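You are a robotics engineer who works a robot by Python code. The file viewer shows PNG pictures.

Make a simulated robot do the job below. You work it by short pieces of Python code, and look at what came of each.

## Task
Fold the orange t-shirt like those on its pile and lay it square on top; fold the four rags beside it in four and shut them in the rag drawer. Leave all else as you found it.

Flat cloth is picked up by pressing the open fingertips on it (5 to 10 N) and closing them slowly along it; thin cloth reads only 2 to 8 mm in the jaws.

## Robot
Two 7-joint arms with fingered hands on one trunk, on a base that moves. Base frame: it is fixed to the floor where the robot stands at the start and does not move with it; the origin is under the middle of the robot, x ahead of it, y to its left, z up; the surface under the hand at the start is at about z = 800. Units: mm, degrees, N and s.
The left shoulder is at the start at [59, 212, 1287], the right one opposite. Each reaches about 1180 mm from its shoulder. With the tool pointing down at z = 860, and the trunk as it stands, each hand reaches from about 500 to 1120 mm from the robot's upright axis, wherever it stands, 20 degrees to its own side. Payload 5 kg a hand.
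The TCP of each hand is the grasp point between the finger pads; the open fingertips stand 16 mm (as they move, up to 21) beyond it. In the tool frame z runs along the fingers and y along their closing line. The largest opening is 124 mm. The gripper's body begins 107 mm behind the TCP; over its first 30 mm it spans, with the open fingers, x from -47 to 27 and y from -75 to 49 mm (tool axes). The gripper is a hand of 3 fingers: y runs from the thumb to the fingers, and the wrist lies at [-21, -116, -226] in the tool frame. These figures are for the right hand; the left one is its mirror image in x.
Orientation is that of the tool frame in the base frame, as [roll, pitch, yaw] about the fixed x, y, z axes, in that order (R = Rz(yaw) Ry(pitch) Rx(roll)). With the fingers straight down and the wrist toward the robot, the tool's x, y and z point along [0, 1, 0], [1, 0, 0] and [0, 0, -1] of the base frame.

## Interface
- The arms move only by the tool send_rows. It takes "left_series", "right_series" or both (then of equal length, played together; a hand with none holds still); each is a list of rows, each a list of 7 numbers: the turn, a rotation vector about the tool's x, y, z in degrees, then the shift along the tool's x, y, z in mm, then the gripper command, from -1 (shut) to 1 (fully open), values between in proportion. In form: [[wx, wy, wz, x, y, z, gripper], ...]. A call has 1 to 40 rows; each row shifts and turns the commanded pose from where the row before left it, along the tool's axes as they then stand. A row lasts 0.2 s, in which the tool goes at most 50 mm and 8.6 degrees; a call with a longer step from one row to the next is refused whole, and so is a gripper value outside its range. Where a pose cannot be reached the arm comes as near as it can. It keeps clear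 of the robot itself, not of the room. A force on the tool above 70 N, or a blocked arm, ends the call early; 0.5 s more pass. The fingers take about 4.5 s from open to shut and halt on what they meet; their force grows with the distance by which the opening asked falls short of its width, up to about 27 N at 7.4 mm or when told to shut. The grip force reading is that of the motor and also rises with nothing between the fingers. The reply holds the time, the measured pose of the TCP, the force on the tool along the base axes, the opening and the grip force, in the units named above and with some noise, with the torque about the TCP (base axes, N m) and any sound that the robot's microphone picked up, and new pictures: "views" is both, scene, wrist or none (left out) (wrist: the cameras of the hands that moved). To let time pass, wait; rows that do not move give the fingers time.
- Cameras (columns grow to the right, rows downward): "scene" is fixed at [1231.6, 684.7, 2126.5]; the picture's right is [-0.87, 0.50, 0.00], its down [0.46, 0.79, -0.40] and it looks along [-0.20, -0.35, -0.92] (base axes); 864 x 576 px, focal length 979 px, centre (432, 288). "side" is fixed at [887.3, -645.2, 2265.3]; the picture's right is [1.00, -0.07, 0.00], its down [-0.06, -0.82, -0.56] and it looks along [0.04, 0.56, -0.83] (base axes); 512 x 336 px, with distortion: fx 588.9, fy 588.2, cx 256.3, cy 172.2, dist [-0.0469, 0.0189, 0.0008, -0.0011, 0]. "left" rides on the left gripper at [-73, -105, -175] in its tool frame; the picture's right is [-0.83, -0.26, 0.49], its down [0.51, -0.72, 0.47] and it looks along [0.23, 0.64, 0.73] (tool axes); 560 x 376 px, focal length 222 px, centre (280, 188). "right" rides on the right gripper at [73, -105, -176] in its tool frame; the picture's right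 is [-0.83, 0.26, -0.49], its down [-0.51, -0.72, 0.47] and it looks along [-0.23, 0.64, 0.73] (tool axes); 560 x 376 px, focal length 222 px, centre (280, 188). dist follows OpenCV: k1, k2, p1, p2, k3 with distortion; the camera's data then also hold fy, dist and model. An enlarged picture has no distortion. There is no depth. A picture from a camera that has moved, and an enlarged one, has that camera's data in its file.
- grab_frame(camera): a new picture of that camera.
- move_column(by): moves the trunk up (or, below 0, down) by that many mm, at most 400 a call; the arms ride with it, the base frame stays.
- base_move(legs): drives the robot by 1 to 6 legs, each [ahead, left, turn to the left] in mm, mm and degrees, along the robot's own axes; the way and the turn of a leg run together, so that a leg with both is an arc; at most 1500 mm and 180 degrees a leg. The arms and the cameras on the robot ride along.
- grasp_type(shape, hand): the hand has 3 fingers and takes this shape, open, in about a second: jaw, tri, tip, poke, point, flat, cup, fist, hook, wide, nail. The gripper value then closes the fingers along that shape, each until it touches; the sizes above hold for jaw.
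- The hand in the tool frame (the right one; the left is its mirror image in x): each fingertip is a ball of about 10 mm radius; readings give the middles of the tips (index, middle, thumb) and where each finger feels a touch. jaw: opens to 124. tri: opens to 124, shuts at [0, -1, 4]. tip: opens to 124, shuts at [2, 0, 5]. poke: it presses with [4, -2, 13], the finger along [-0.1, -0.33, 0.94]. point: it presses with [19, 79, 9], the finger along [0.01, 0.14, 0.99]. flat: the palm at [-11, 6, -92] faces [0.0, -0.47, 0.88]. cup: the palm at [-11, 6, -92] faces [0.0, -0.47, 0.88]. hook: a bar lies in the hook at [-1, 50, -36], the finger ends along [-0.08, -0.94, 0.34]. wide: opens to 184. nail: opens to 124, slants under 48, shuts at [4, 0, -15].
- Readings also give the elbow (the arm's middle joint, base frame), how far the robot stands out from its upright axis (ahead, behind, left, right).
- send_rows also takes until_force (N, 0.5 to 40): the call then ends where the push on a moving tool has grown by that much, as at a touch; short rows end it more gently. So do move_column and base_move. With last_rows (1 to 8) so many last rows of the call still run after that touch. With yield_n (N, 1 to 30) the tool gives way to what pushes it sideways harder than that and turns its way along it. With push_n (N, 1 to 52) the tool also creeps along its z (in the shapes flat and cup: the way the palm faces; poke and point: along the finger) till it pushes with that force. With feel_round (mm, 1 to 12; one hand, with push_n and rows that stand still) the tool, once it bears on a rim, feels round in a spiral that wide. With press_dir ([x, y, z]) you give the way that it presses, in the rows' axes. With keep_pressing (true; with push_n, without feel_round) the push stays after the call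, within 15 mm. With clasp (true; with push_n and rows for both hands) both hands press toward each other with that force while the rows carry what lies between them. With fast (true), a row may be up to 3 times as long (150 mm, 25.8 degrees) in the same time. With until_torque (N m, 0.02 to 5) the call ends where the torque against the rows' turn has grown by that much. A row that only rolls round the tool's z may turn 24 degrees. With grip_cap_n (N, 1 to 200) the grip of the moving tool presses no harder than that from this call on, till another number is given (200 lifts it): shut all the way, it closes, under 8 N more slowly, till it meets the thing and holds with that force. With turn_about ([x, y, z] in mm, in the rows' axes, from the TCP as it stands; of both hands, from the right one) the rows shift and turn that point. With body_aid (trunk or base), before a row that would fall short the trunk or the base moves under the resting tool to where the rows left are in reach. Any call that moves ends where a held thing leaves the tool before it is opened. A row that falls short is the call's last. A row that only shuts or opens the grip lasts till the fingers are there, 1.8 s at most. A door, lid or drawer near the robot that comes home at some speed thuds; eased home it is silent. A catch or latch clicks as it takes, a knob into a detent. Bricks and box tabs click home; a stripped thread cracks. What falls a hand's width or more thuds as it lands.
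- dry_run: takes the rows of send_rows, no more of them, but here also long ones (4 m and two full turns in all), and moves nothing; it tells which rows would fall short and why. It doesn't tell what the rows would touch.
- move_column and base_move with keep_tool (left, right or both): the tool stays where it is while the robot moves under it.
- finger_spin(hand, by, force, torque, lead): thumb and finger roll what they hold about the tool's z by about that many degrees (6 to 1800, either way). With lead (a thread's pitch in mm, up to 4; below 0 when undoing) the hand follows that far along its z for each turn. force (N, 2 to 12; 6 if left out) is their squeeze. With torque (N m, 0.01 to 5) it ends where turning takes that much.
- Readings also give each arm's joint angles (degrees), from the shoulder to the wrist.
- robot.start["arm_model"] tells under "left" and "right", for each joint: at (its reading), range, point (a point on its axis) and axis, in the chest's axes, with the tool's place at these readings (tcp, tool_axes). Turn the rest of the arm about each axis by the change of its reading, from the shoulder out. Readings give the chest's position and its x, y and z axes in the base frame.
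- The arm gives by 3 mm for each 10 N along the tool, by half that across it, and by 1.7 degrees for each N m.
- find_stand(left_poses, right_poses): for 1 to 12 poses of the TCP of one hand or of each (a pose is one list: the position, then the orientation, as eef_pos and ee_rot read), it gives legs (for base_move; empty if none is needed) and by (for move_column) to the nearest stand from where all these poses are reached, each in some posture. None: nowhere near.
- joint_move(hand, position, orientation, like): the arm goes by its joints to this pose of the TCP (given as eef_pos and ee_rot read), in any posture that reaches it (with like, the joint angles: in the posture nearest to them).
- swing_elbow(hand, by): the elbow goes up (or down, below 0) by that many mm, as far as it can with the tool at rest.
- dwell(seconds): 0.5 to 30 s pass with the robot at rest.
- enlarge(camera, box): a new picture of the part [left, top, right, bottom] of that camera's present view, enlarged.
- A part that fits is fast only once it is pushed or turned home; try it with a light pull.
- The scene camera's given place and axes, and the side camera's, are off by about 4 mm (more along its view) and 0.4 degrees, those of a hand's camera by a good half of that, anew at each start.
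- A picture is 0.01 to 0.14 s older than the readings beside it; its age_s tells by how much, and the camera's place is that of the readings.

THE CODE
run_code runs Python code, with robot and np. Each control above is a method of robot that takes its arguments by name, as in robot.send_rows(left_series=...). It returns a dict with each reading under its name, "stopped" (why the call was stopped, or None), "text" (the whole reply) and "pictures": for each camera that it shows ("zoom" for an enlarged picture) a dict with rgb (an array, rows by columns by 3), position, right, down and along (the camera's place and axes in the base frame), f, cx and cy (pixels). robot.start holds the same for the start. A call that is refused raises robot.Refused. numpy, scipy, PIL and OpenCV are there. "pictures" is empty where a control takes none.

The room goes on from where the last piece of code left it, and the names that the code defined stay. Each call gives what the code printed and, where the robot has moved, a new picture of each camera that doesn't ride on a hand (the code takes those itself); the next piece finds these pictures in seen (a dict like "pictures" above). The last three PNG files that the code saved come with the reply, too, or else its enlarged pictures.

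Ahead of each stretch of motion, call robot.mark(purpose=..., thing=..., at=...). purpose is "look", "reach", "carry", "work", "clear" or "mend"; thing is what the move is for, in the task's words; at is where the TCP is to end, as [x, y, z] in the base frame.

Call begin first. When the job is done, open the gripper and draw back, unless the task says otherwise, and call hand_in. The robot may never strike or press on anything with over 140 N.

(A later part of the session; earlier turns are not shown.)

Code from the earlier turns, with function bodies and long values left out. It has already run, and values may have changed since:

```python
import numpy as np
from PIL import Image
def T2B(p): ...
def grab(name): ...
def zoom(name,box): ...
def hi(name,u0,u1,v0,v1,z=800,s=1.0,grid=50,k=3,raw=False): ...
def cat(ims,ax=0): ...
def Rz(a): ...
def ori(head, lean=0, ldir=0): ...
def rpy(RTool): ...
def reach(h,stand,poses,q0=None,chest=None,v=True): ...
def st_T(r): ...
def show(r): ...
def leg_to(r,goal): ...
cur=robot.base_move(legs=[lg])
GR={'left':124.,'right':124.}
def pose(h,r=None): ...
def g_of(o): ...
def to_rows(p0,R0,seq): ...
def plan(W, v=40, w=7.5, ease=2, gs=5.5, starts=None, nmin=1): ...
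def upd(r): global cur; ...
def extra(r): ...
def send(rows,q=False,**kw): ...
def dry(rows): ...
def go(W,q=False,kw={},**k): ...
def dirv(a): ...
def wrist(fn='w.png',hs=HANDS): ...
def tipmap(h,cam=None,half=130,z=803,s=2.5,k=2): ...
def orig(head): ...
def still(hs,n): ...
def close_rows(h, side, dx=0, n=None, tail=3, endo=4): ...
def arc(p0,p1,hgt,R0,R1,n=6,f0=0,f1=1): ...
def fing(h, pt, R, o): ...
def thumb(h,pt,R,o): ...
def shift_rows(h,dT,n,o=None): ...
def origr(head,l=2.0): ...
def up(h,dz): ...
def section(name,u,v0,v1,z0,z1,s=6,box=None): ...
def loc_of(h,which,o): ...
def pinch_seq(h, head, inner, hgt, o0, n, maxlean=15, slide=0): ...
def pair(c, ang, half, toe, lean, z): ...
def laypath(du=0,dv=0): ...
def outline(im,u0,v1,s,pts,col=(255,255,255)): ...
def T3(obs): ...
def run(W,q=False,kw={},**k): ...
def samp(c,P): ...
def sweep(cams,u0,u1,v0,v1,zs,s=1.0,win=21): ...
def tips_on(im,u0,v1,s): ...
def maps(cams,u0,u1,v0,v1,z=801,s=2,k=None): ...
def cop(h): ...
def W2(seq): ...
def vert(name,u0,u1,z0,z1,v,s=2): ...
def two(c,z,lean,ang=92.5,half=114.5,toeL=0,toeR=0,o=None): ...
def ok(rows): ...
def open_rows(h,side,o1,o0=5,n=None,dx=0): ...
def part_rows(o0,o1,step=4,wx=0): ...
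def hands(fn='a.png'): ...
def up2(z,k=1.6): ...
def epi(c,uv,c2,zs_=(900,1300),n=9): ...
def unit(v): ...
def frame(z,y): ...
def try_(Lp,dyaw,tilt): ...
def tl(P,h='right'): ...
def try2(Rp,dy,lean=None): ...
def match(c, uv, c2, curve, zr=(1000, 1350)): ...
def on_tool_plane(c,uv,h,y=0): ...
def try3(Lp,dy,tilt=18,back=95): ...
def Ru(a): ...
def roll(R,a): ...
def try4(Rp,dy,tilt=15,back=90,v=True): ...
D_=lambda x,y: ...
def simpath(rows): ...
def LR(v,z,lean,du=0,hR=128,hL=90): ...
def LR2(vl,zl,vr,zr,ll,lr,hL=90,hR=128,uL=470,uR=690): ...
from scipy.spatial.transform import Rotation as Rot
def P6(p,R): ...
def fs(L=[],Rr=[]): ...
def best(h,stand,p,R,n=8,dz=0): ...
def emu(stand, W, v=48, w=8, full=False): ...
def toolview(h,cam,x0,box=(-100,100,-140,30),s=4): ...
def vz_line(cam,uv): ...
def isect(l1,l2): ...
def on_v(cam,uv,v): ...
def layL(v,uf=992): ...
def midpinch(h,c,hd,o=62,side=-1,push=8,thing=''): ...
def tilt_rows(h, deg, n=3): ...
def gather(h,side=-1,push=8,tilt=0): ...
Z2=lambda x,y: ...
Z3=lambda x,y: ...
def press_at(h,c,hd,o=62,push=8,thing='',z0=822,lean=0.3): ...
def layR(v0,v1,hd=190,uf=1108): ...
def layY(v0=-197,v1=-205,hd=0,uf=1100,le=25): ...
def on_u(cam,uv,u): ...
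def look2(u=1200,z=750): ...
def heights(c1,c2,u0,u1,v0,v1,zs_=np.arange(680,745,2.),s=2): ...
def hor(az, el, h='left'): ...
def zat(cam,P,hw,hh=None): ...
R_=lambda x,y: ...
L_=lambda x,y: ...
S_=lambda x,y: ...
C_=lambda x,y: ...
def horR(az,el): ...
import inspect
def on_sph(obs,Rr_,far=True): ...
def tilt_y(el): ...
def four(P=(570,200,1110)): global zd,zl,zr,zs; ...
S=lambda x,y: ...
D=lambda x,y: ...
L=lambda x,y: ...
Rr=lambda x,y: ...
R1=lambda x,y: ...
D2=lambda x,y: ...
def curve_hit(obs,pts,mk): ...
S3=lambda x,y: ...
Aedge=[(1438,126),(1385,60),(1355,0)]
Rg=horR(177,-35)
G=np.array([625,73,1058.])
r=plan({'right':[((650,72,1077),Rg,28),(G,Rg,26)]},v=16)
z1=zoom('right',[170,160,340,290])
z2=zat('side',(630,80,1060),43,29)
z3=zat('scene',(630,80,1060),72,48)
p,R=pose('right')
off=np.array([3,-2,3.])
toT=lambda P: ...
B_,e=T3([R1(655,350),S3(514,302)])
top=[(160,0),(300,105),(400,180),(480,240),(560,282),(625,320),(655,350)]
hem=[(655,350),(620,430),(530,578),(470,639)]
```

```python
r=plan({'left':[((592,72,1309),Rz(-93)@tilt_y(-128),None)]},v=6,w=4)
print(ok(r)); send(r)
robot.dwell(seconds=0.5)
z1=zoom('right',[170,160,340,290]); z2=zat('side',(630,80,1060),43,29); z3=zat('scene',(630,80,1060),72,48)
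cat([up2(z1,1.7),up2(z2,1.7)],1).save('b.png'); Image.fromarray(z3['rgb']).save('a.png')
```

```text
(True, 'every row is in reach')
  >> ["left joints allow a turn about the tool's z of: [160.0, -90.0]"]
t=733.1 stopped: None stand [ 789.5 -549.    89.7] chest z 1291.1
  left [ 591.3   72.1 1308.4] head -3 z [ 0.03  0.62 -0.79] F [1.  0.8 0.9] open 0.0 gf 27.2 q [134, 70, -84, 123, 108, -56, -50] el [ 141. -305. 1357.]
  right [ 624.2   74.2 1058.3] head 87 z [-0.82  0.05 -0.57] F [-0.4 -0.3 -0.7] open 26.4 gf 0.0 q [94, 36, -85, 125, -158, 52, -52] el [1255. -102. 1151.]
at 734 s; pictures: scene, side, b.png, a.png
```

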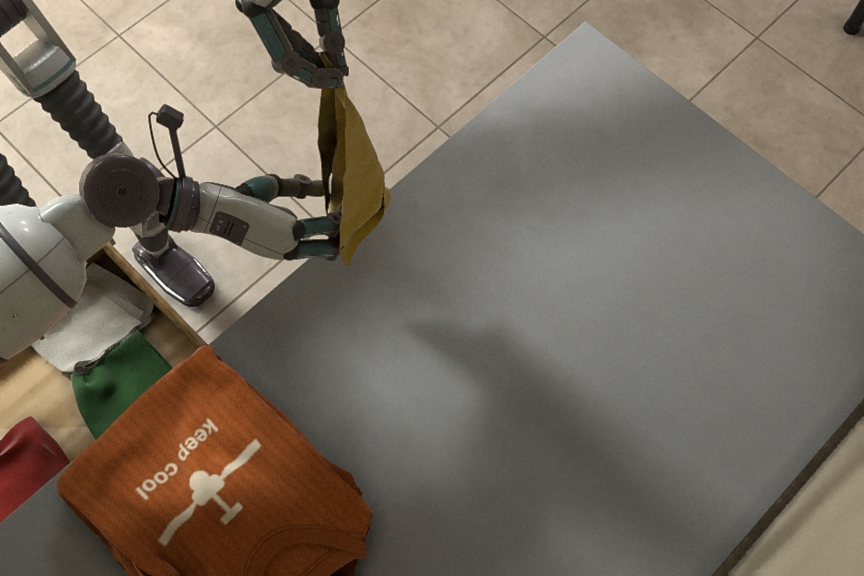

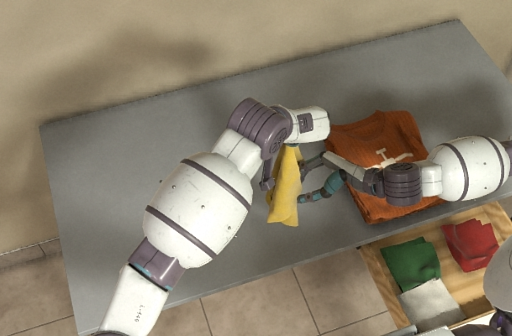

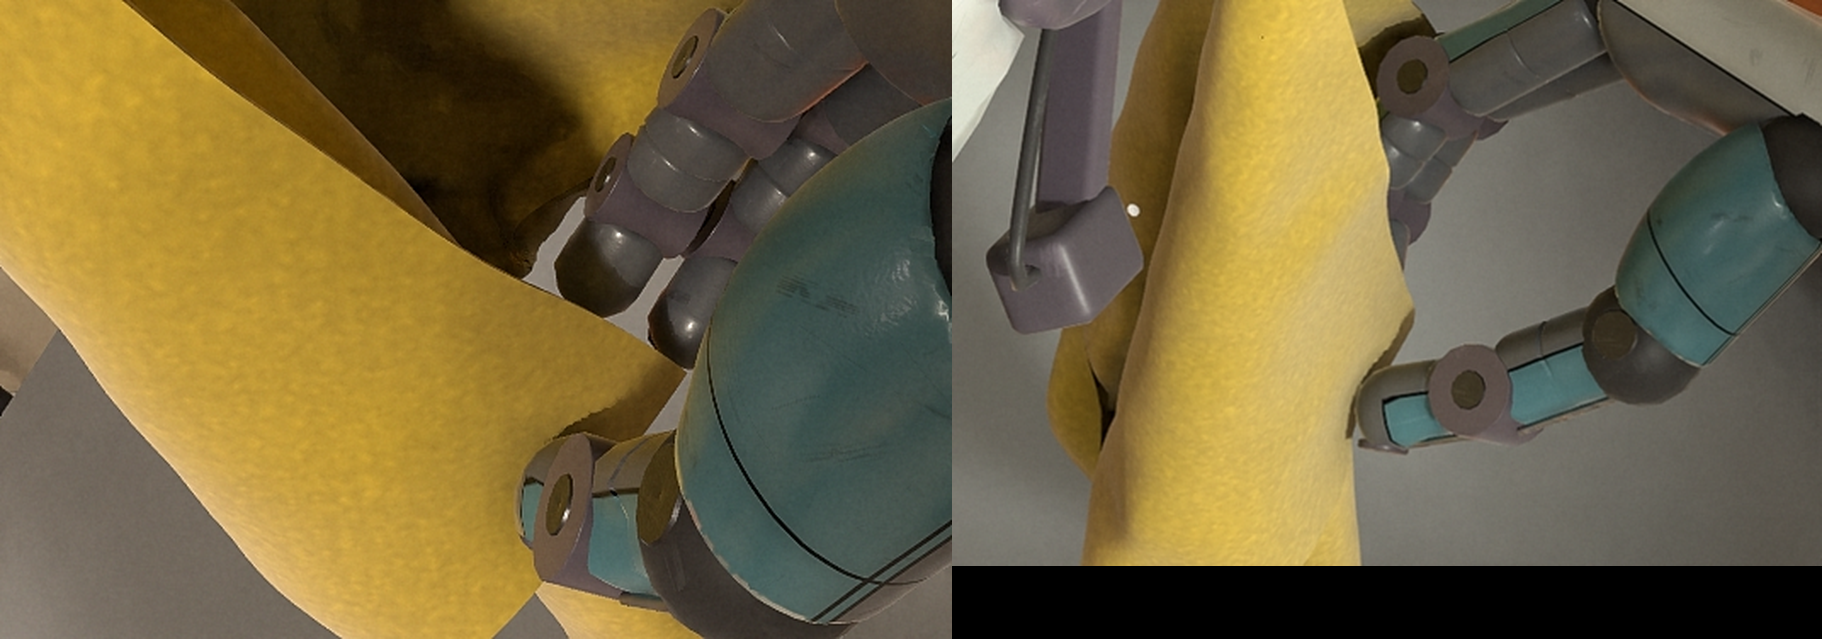

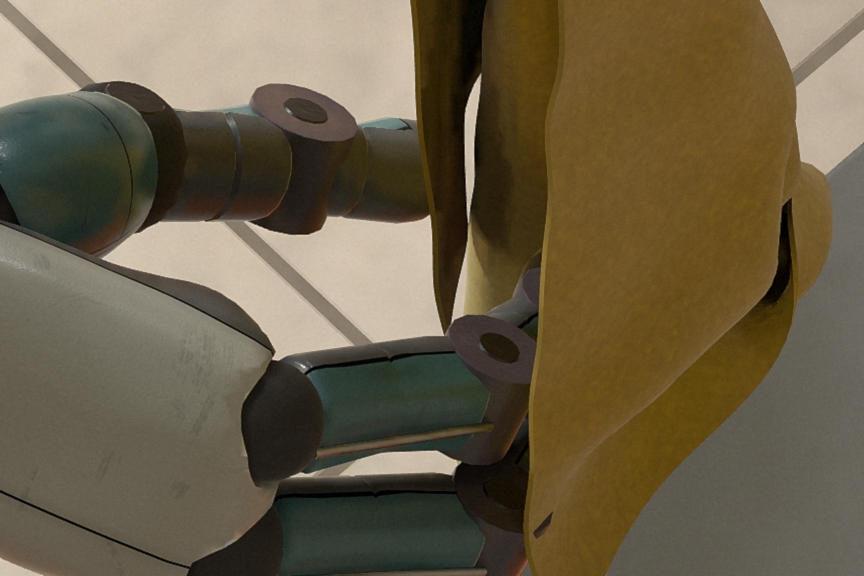

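```python
p,R=pose('right')
B_,e=T3([R1(686,373),D2(1413,311),S3(445,335)]); print('B',B_,e,toT(B_))
top=[(122,0),(280,125),(400,205),(470,255),(560,295),(630,335),(686,373)]
for q in [(435,280),(431,210),(420,150),(414,80)]:
    h=curve_hit(S3(*q),top,R1); print('top',h,toT(h[0]))
hem=[(686,373),(645,432),(535,592),(490,639)]
for q in [(1395,345),(1365,385),(1350,440)]:
    h=curve_hit(D2(*q),hem,R1); print('hem',h,toT(h[0]))
```

```text
B [ 633.8   81.3 1044.8] [0.3 2.6 2.8] [-15.7   5.8  -4. ]
top (array([ 628.8,   79.2, 1061.2]), np.float64(0.0), array([630., 335.])) [ 0.6  3.4 -9.5]
top (array([ 623.9,   75.3, 1079.4]), np.float64(0.0), array([564., 297.])) [ 18.2  -0.7 -16.1]
top (array([ 620.5,   70.6, 1093.8]), np.float64(0.0), array([506., 271.])) [ 31.8  -5.6 -21.8]
top (array([ 616.2,   66.8, 1111.6]), np.float64(0.2), array([428., 225.])) [ 48.7  -9.6 -28.6]
hem (array([ 628.8,   73.5, 1042.8]), np.float64(0.0), array([659., 411.])) [-14.7  -2.3   0.8]
hem (array([ 619.9,   70.4, 1033.6]), np.float64(0.6), array([634., 448.])) [-17.2  -5.9  13.2]
hem (array([ 611.3,   58.1, 1030.4]), np.float64(0.2), array([590., 512.])) [-15.3 -18.7  21.5]
at 734 s; pictures: none, as the robot has not moved
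```

```python
rws=close_rows('right',0,tail=4)
for i in range(3): rws[i][5]=1.2
send({'right':rws}); GR['right']=0
z1=zoom('right',[170,160,340,290]); z2=zat('side',(630,80,1060),43,29); z3=zat('scene',(630,80,1060),72,48)
cat([up2(z1,1.7),up2(z2,1.7)],1).save('b.png'); Image.fromarray(z3['rgb']).save('a.png')
```

```text
>> ['left_mean force: [0.77, 0.95, 0.77]', 'right_mean force: [-0.02, -0.45, -0.5]', "right joints allow a turn about the tool's z of: [290.0, -160.0]"]
t=736.9 stopped: None stand [ 789.5 -549.    89.7] chest z 1291.0
  left [ 591.7   72.1 1308.2] head -3 z [ 0.03  0.62 -0.79] F [1.1 0.6 0.6] open 0.0 gf 26.8 q [134, 70, -84, 123, 108, -56, -49] el [ 142. -304. 1357.]
  right [ 621.3   73.9 1056.1] head 87 z [-0.82  0.04 -0.57] F [-0.  -0.4 -0.4] open 2.9 gf 27.0 q [94, 35, -85, 125, -158, 53, -52] el [1252. -100. 1149.]
at 737 s; pictures: scene, side, b.png, a.png
```

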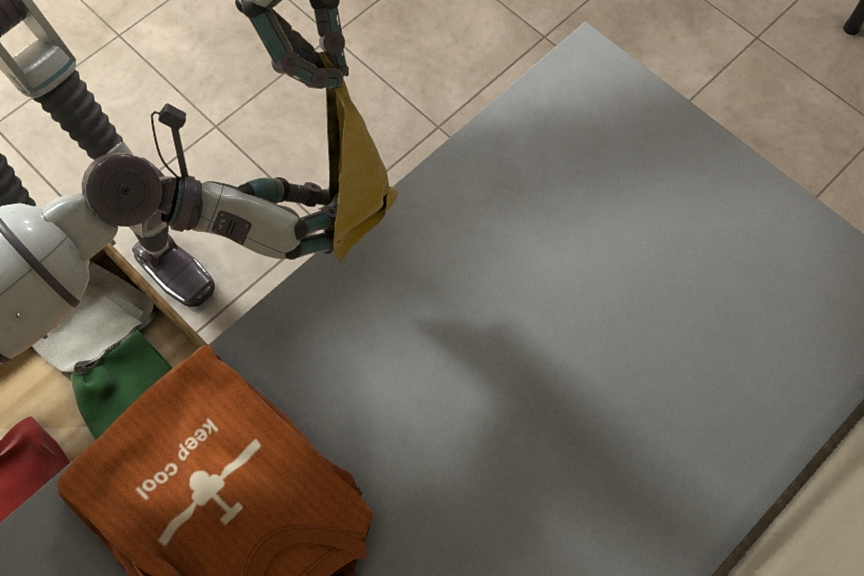

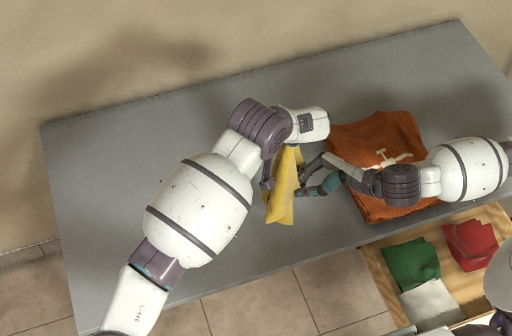

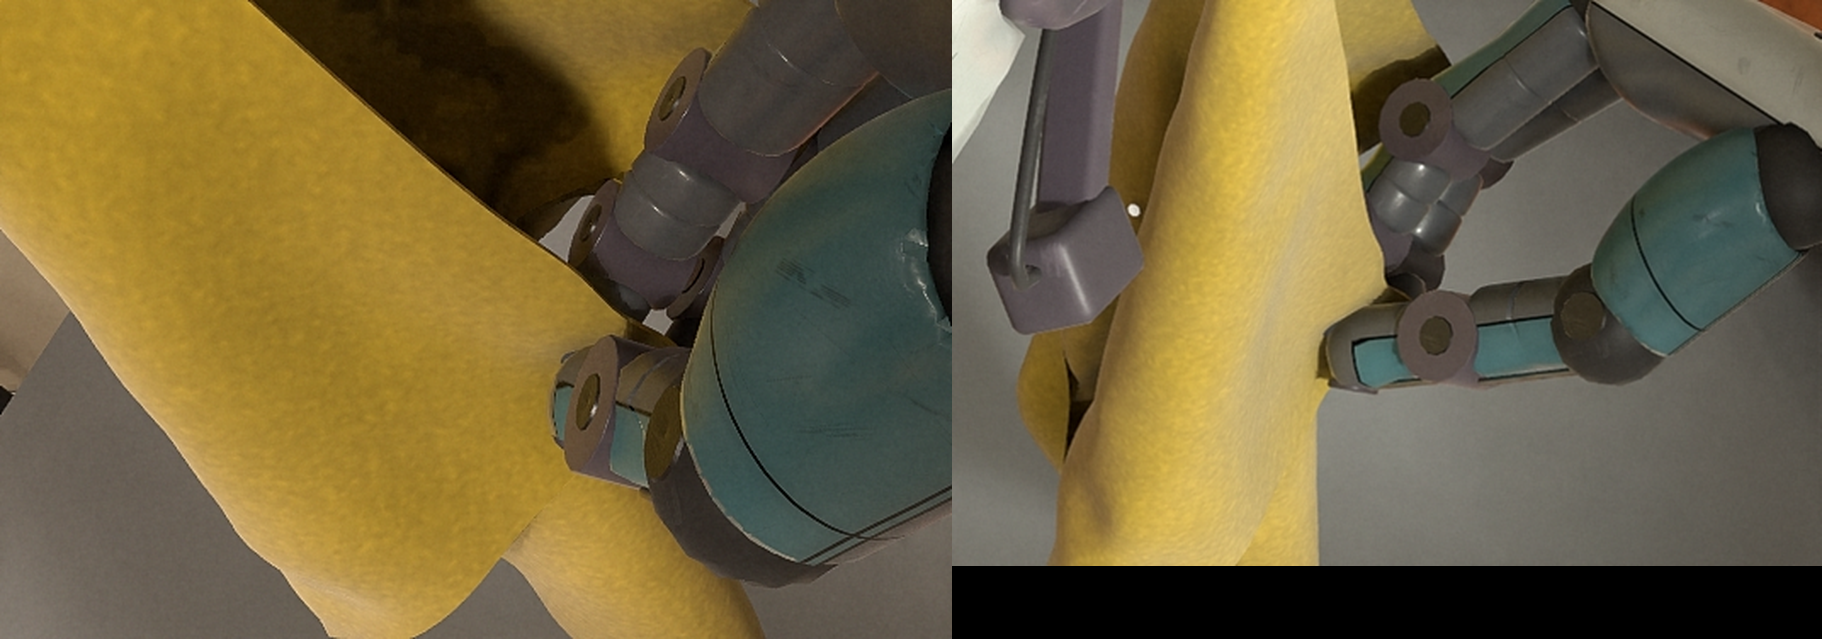

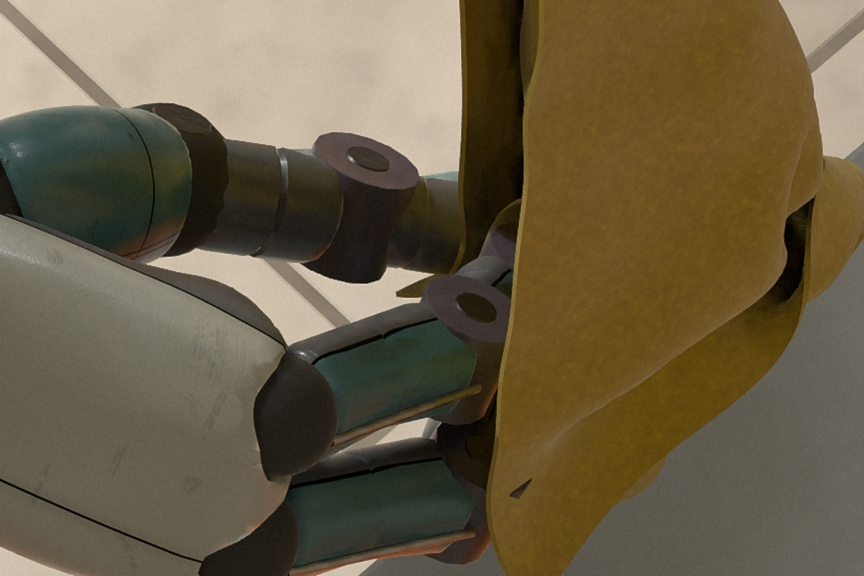

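```python
W={'left':[((560,105,1305),Rz(-72)@tilt_y(-120),None),((515,175,1262),Rz(-38)@tilt_y(-106),None),((472,262,1140),ori(90),None)],
   'right':[((660,105,1082),horR(180,-47),None),((705,175,1115),horR(180,-66),None),((724,262,1140),ori(90),None)]}
r=plan(W,v=28,w=7)
def simsp(r):
    a=simpath(r) if False else None
P={}
for h in r:
    p,R=pose(h); L_=[]
    for row in r[h]:
        p=p+R@np.array(row[3:6]); R=R@Rot.from_rotvec(np.radians(row[:3])).as_matrix(); L_.append(p)
    P[h]=np.array(L_)
print(np.linalg.norm(P['left']-P['right'],axis=1).round(), P['left'][-1].round(),P['right'][-1].round(), ok(r))
```

```text
[252. 249. 246. 244. 244. 243. 242. 241. 240. 240. 240. 240. 240. 243.
 247. 250. 252.] [ 472.  262. 1140.] [ 724.  262. 1140.] (True, 'every row is in reach')
at 737 s; pictures: scene, side
```

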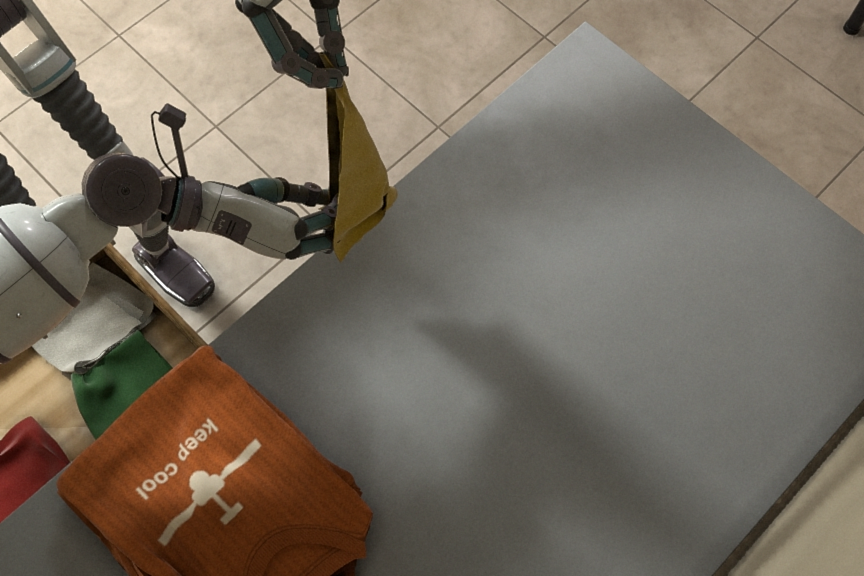

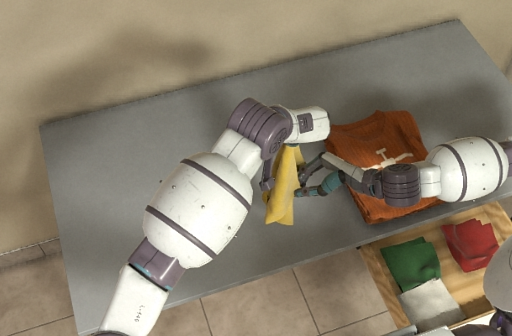

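```python
robot.mark(purpose='work',thing='yellow rag',at=list(T2B(np.array([724,262,1140.])).round()))
send(r)
robot.dwell(seconds=0.6)
hands('b.png')
cat([zat('scene',(598,262,1000),150,100)['rgb'],up2(zat('side',(598,262,1000),90,60),576/336)],1).save('a.png')
```

```text
>> ["left joints allow a turn about the tool's z of: [180.0, -150.0]", "right joints allow a turn about the tool's z of: [130.0, -50.0]"]
t=741.1 stopped: None stand [ 789.5 -549.    89.7] chest z 1291.5
  left [ 473.5  262.6 1139.8] head 90 z [ 0.01  0.   -1.  ] F [ 0.1  0.3 -0.5] open 0.0 gf 27.5 q [128, 59, -100, 100, 72, -64, 46] el [ 191. -212. 1348.]
  right [ 724.8  261.5 1140.4] head 90 z [-0. -0. -1.] F [-0.5 -0.4 -0.4] open 2.0 gf 27.1 q [126, 22, -98, 92, -113, 75, -105] el [1148.  -41. 1385.]
at 743 s; pictures: scene, side, b.png, a.png
```

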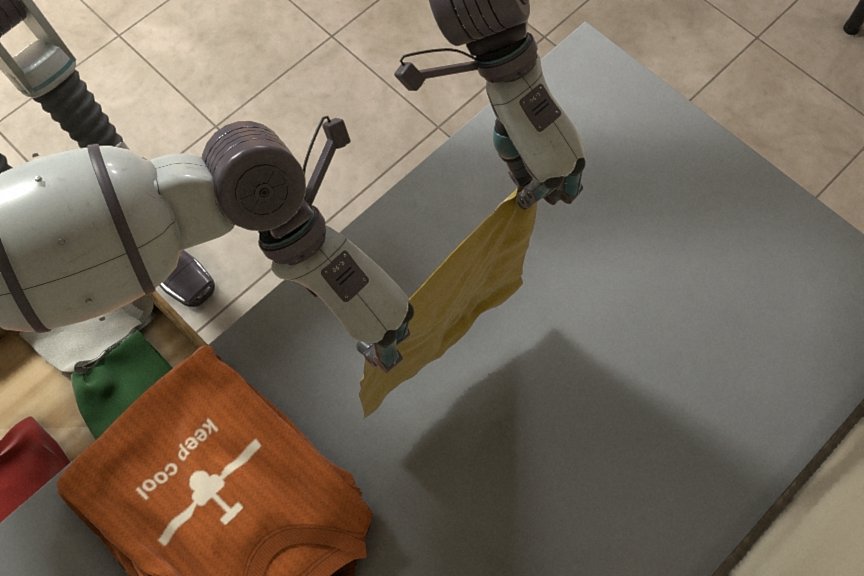

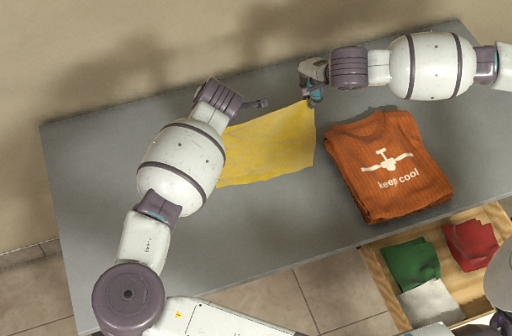

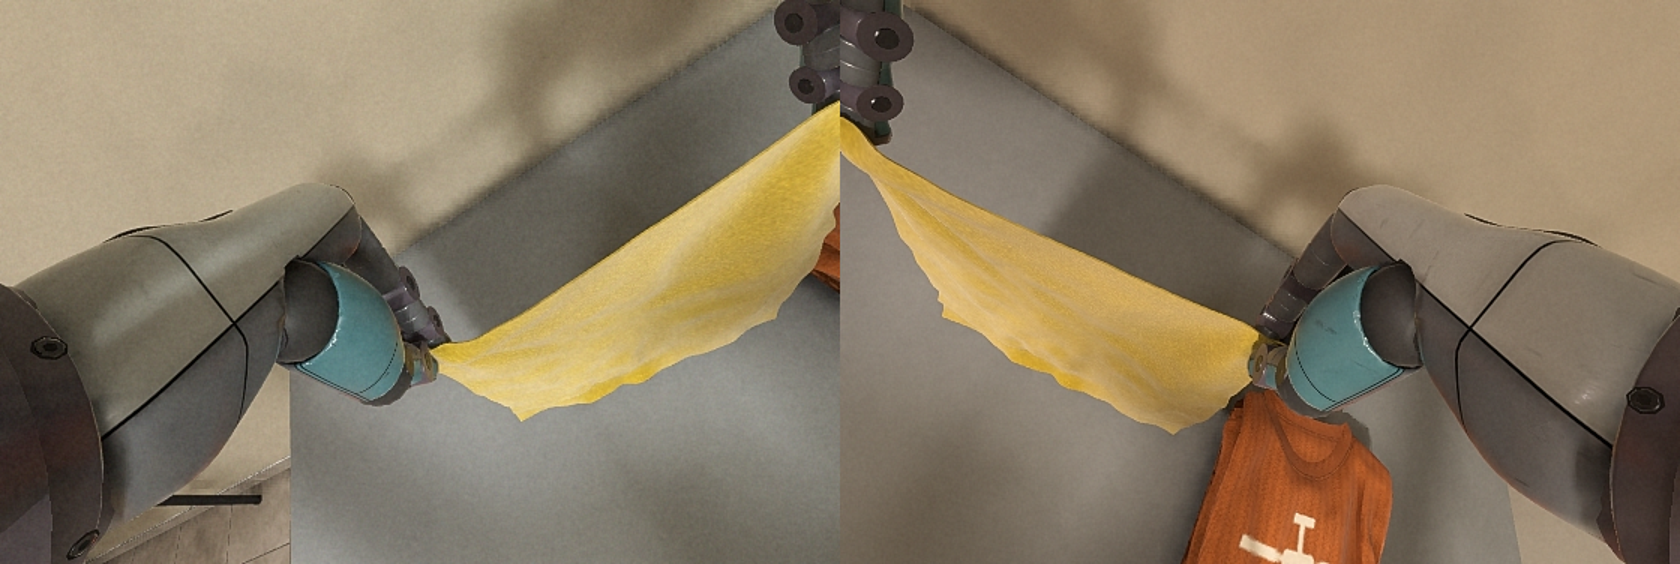

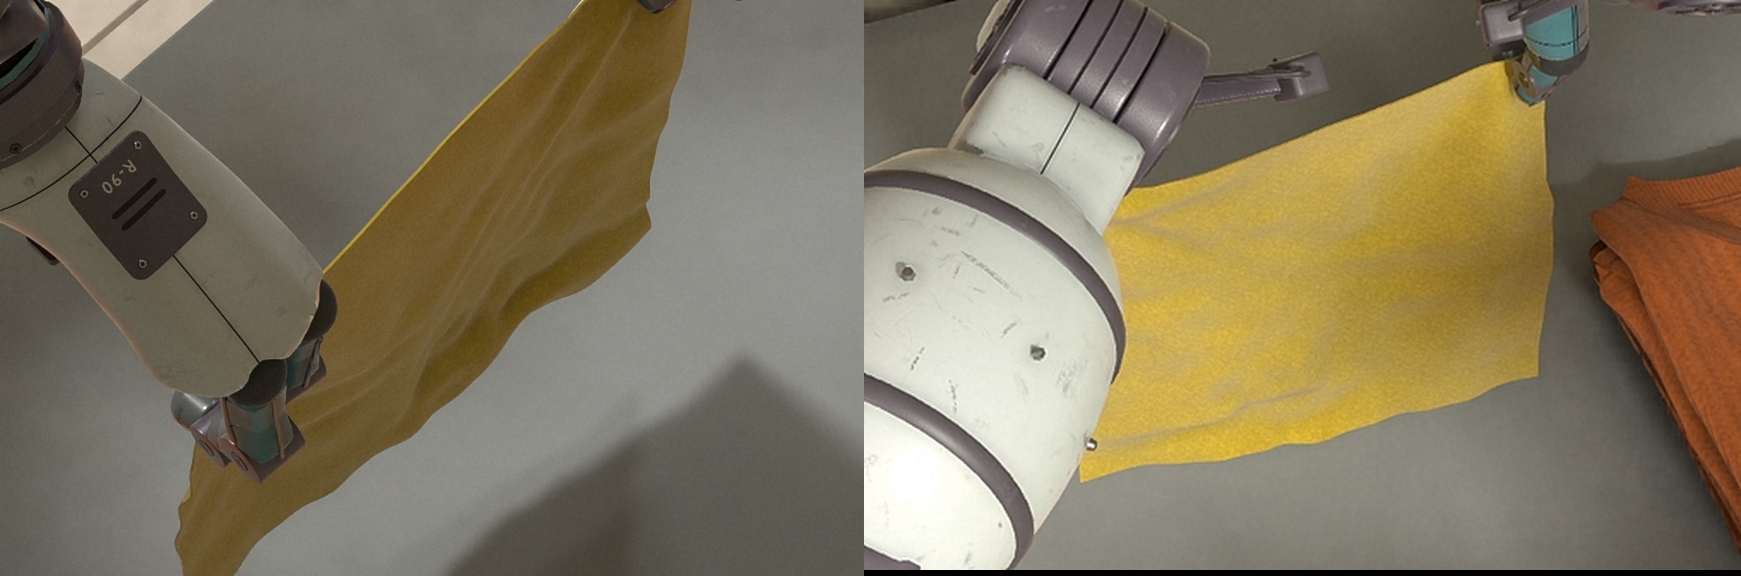

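```python
cl=grab('left'); cr=grab('right'); zd=zat('side',(598,262,1000),90,60); print(zd['rgb'].shape)
k=576/336
print('LL',T3([(cl,(522/1.5,421/1.5)),(cr,(105/1.5,316/1.5)),(zd,((1080-864)/k,483/k))]))
print('LR',T3([(cl,(776/1.5,317/1.5)),(cr,(335/1.5,433/1.5)),(zd,((1538-864)/k,376/k))]))
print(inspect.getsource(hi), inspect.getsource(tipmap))
```

```text
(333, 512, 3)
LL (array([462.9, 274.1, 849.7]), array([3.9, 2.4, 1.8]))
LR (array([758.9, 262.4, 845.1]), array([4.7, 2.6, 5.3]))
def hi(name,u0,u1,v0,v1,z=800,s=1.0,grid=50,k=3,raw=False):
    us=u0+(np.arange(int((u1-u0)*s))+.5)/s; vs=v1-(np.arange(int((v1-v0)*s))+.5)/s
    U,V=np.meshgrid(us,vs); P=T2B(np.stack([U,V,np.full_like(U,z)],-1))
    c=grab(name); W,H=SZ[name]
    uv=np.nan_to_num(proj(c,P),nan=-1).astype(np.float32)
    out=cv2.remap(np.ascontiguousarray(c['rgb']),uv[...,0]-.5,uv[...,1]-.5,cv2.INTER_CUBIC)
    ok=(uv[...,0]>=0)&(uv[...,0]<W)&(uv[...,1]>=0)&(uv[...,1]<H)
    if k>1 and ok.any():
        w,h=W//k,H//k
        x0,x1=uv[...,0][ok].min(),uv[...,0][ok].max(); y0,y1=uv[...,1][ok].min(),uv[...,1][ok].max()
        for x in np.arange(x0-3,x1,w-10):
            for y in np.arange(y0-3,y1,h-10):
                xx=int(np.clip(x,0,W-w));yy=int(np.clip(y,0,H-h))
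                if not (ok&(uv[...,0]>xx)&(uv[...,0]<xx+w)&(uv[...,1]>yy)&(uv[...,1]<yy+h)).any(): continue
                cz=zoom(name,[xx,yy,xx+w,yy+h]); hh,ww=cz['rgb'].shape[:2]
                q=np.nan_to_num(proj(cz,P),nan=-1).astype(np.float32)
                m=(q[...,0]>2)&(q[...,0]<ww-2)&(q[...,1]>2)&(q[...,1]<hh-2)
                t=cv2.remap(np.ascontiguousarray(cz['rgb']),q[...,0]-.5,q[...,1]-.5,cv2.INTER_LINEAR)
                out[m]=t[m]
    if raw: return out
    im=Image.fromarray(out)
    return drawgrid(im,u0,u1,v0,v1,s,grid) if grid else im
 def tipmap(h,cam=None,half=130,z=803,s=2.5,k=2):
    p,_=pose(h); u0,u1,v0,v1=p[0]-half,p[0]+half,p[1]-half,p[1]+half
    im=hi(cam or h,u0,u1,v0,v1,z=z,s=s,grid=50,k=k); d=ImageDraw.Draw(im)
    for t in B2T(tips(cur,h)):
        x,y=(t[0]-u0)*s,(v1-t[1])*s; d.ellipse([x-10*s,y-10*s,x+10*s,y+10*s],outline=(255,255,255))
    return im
at 744 s; pictures: 2371_zoom.png
```

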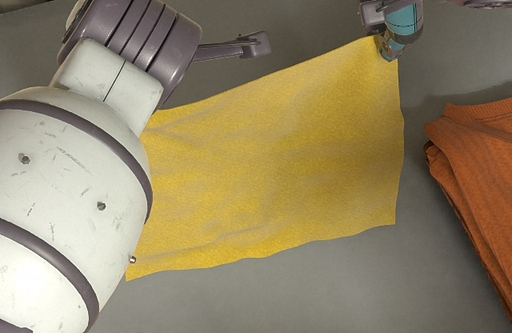

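```python
def both(vz,uL=473,uR=728,leans=None):
    leans=leans or [0]*len(vz)
    return {'left':[((uL,v,z),origr(90,l),None) for (v,z),l in zip(vz,leans)],'right':[((uR,v,z),origr(90,l),None) for (v,z),l in zip(vz,leans)]}
W=both([(255,1108),(228,1072),(145,1000),(72,932)])
W['left'][0]=((473,255,1108),ori(90),None)
r=plan(W,v=26)
print(ok(r), emu(st_T(cur),both([(72,932),(105,915),(145,893),(185,862),(235,830)],leans=[0,-6,-13,-21,-28])))
robot.mark(purpose='work',thing='yellow rag',at=list(T2B(np.array([728,72,932.])).round()))
send(r)
hands('b.png')
maps(['scene','side'],400,820,-20,330,z=801,s=2).save('a.png')
```

```text
(True, 'every row is in reach') (11, 'every row is in reach')
  >> ["left joints allow a turn about the tool's z of: [220.0, -110.0]", "right joints allow a turn about the tool's z of: [280.0, -70.0]"]
t=746.8 stopped: None stand [ 789.5 -549.    89.7] chest z 1291.7
  left [472.5  71.9 932.4] head 90 z [-0.   -0.01 -1.  ] F [ 0.3  0.2 -0.6] open 0.0 gf 26.2 q [113, 74, -108, 127, 44, -57, 68] el [ 128. -323. 1273.]
  right [728.2  72.7 930.4] head 90 z [ 0.  0. -1.] F [-0.4 -0.3 -0.7] open 2.0 gf 26.7 q [114, 25, -109, 119, -136, 80, -76] el [1173.  -39. 1284.]
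at 747 s; pictures: scene, side, b.png, a.png
```

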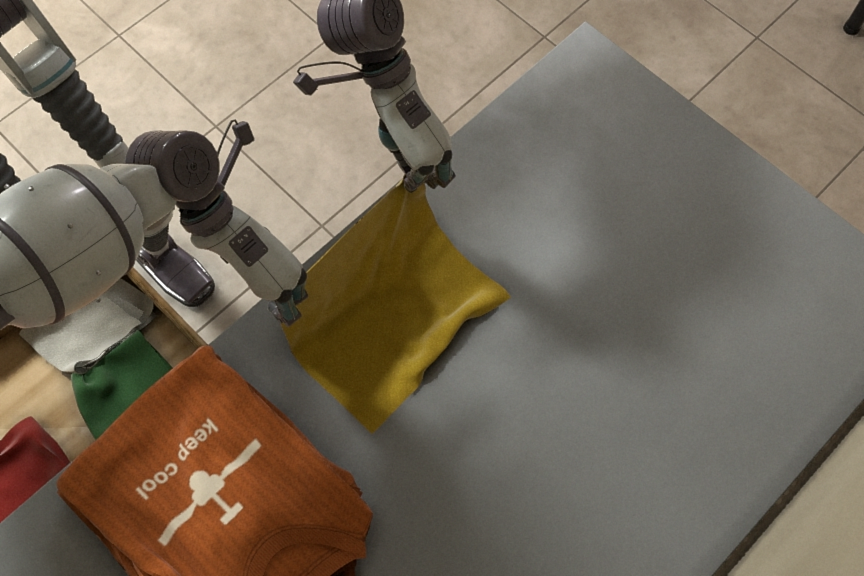

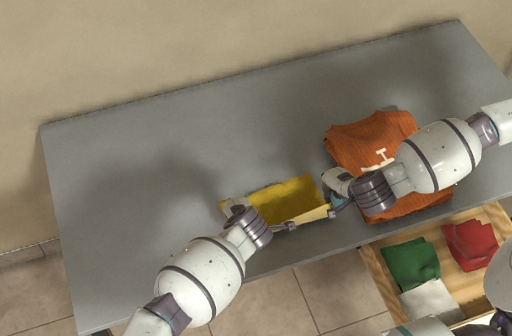

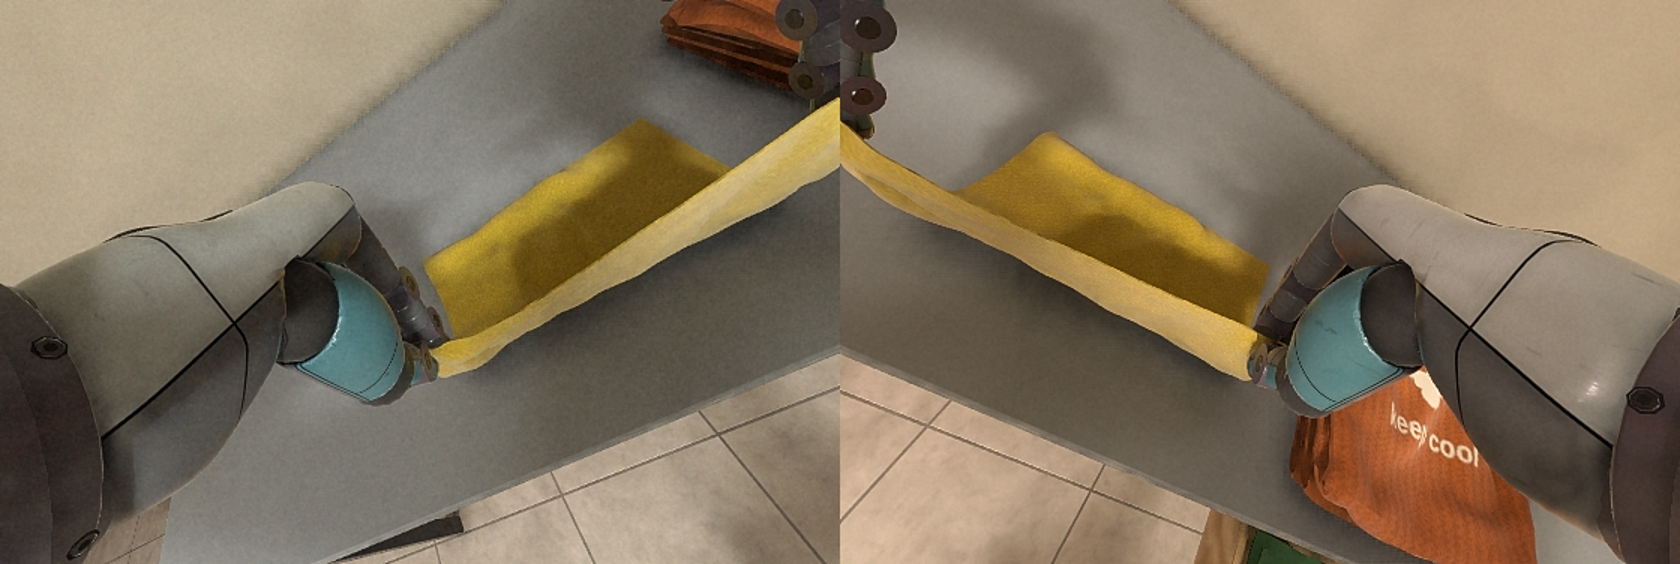

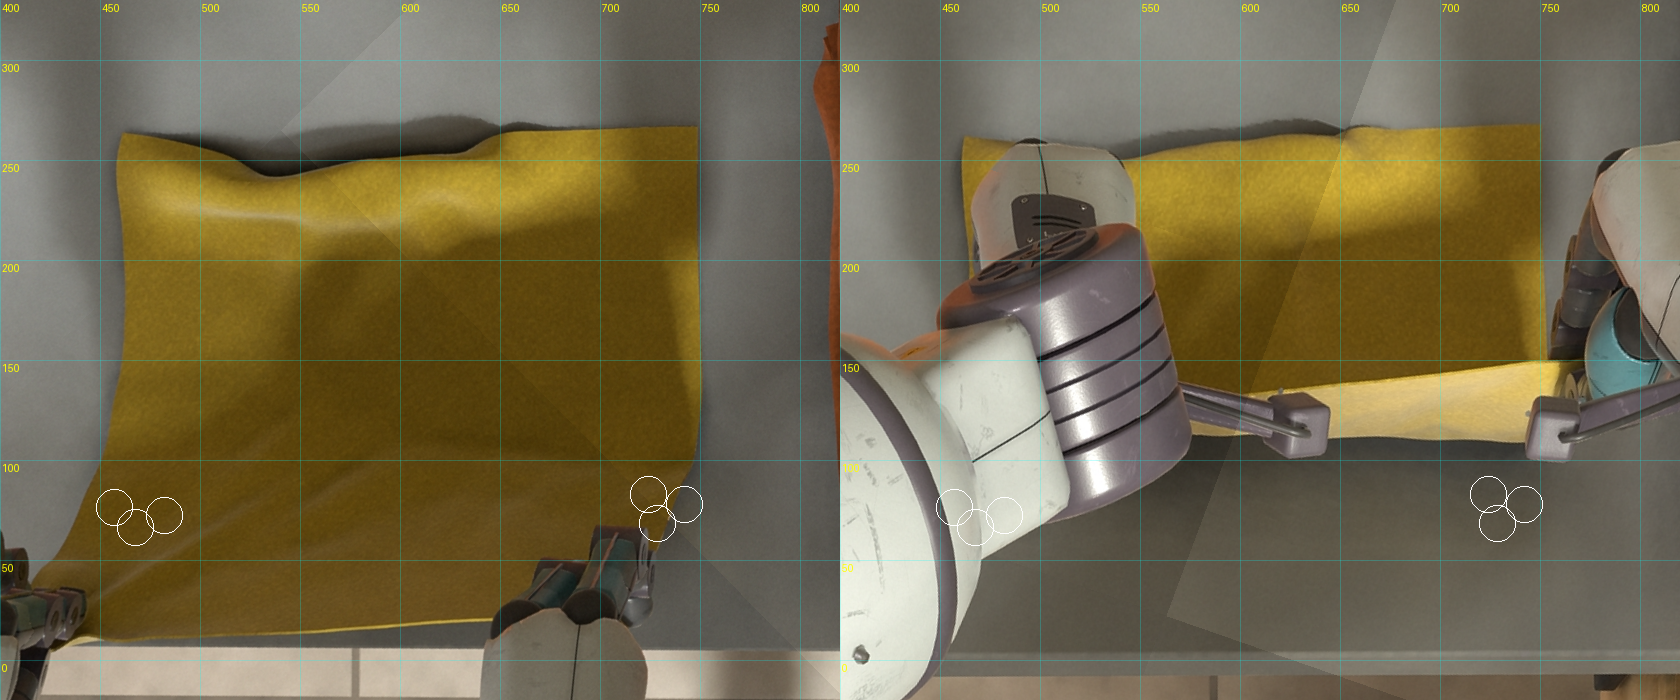

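```python
r=plan(both([(22,908)],uL=475,uR=731),v=16)
print(ok(r)); send(r)
maps(['scene'],400,820,-20,330,z=801,s=2).save('a.png'); hands('b.png')
```

```text
(True, 'every row is in reach')
  >> ["left joints allow a turn about the tool's z of: [230.0, -100.0]", "right joints allow a turn about the tool's z of: [280.0, -80.0]"]
t=748.7 stopped: None stand [ 789.5 -549.    89.7] chest z 1291.3
  left [474.7  22.5 908.3] head 90 z [ 0.  0. -1.] F [-0.   0.3 -0.4] open 0.0 gf 27.5 q [112, 78, -112, 132, 37, -57, 73] el [ 119. -351. 1268.]
  right [730.4  22.  908.1] head 90 z [-0.  0. -1.] F [-0.3 -0.1 -0.7] open 2.0 gf 27.2 q [113, 24, -111, 125, -139, 84, -70] el [1171.  -38. 1268.]
at 749 s; pictures: scene, side, a.png, b.png
```

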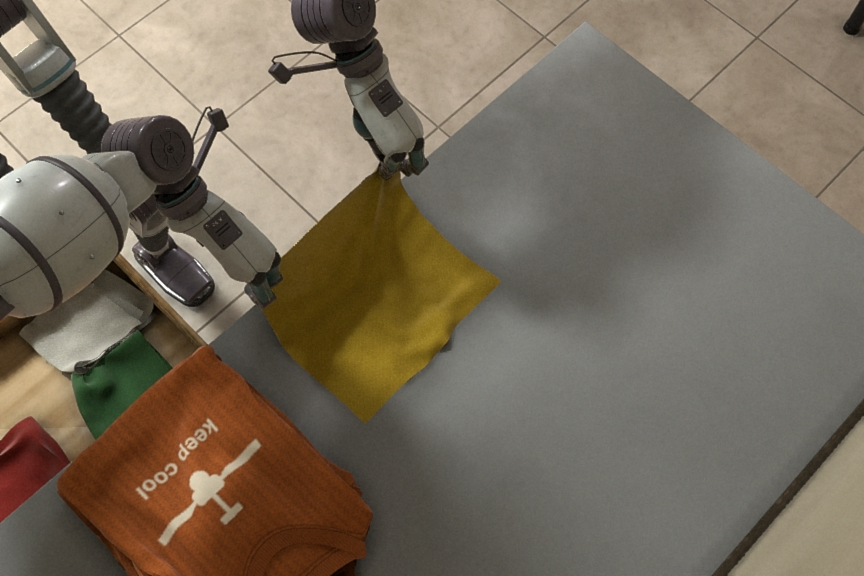

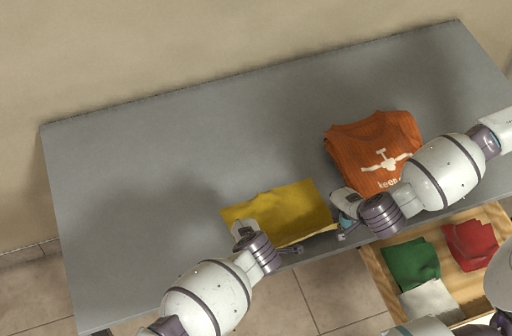

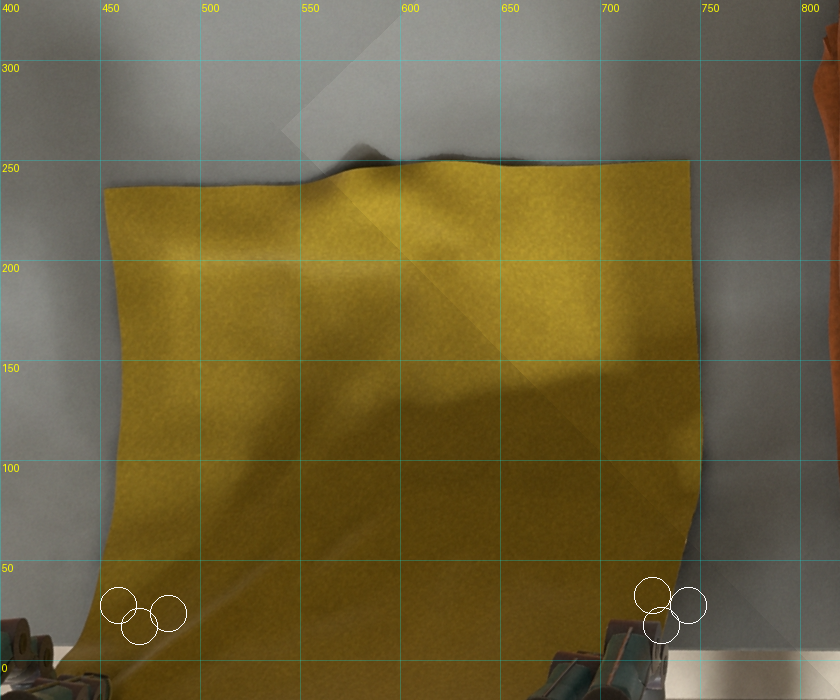

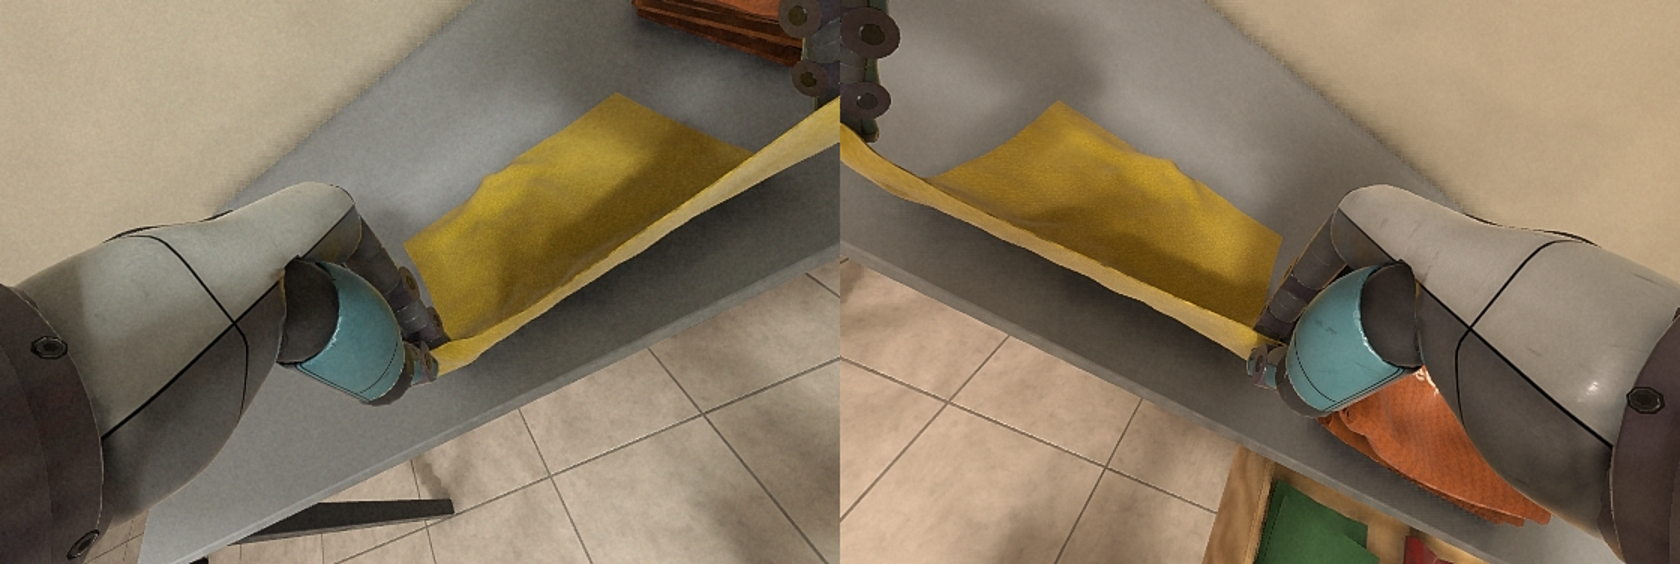

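```python
vz=[(58,922),(106,918),(148,896),(187,864),(221,830)]; ln=[-2,-7,-14,-22,-28]; f=[0.2,0.4,0.7,0.9,1]
W={'left':[((474-1*k,v-7*k,z),origr(90+2*k,l),None) for (v,z),l,k in zip(vz,ln,f)],
   'right':[((730,v+7*k,z),origr(90+2*k,l),None) for (v,z),l,k in zip(vz,ln,f)]}
r=plan(W,v=20)
print(ok(r))
robot.mark(purpose='work',thing='yellow rag',at=list(T2B(np.array([730,228,830.])).round()))
send(r)
maps(['scene','side'],400,820,-20,330,z=803,s=2).save('a.png'); hands('b.png')
```

```text
(True, 'every row is in reach')
  >> ["left joints allow a turn about the tool's z of: [100.0, -130.0]", "right joints allow a turn about the tool's z of: [90.0, -30.0]"]
t=752.7 stopped: None stand [ 789.5 -549.    89.7] chest z 1292.2
  left [473.3 213.8 830.5] head 92 z [ 0.01 -0.46 -0.89] F [ 0.6  0.4 -1.6] open 0.0 gf 27.0 q [109, 48, -109, 82, 84, -61, 40] el [ 247. -141. 1249.]
  right [730.2 228.  829.7] head 92 z [ 0.01 -0.47 -0.88] F [-1.  -0.2 -0.7] open 1.8 gf 27.0 q [106, 14, -104, 71, -100, 68, -121] el [1090.  -21. 1215.]
at 753 s; pictures: scene, side, a.png, b.png
```

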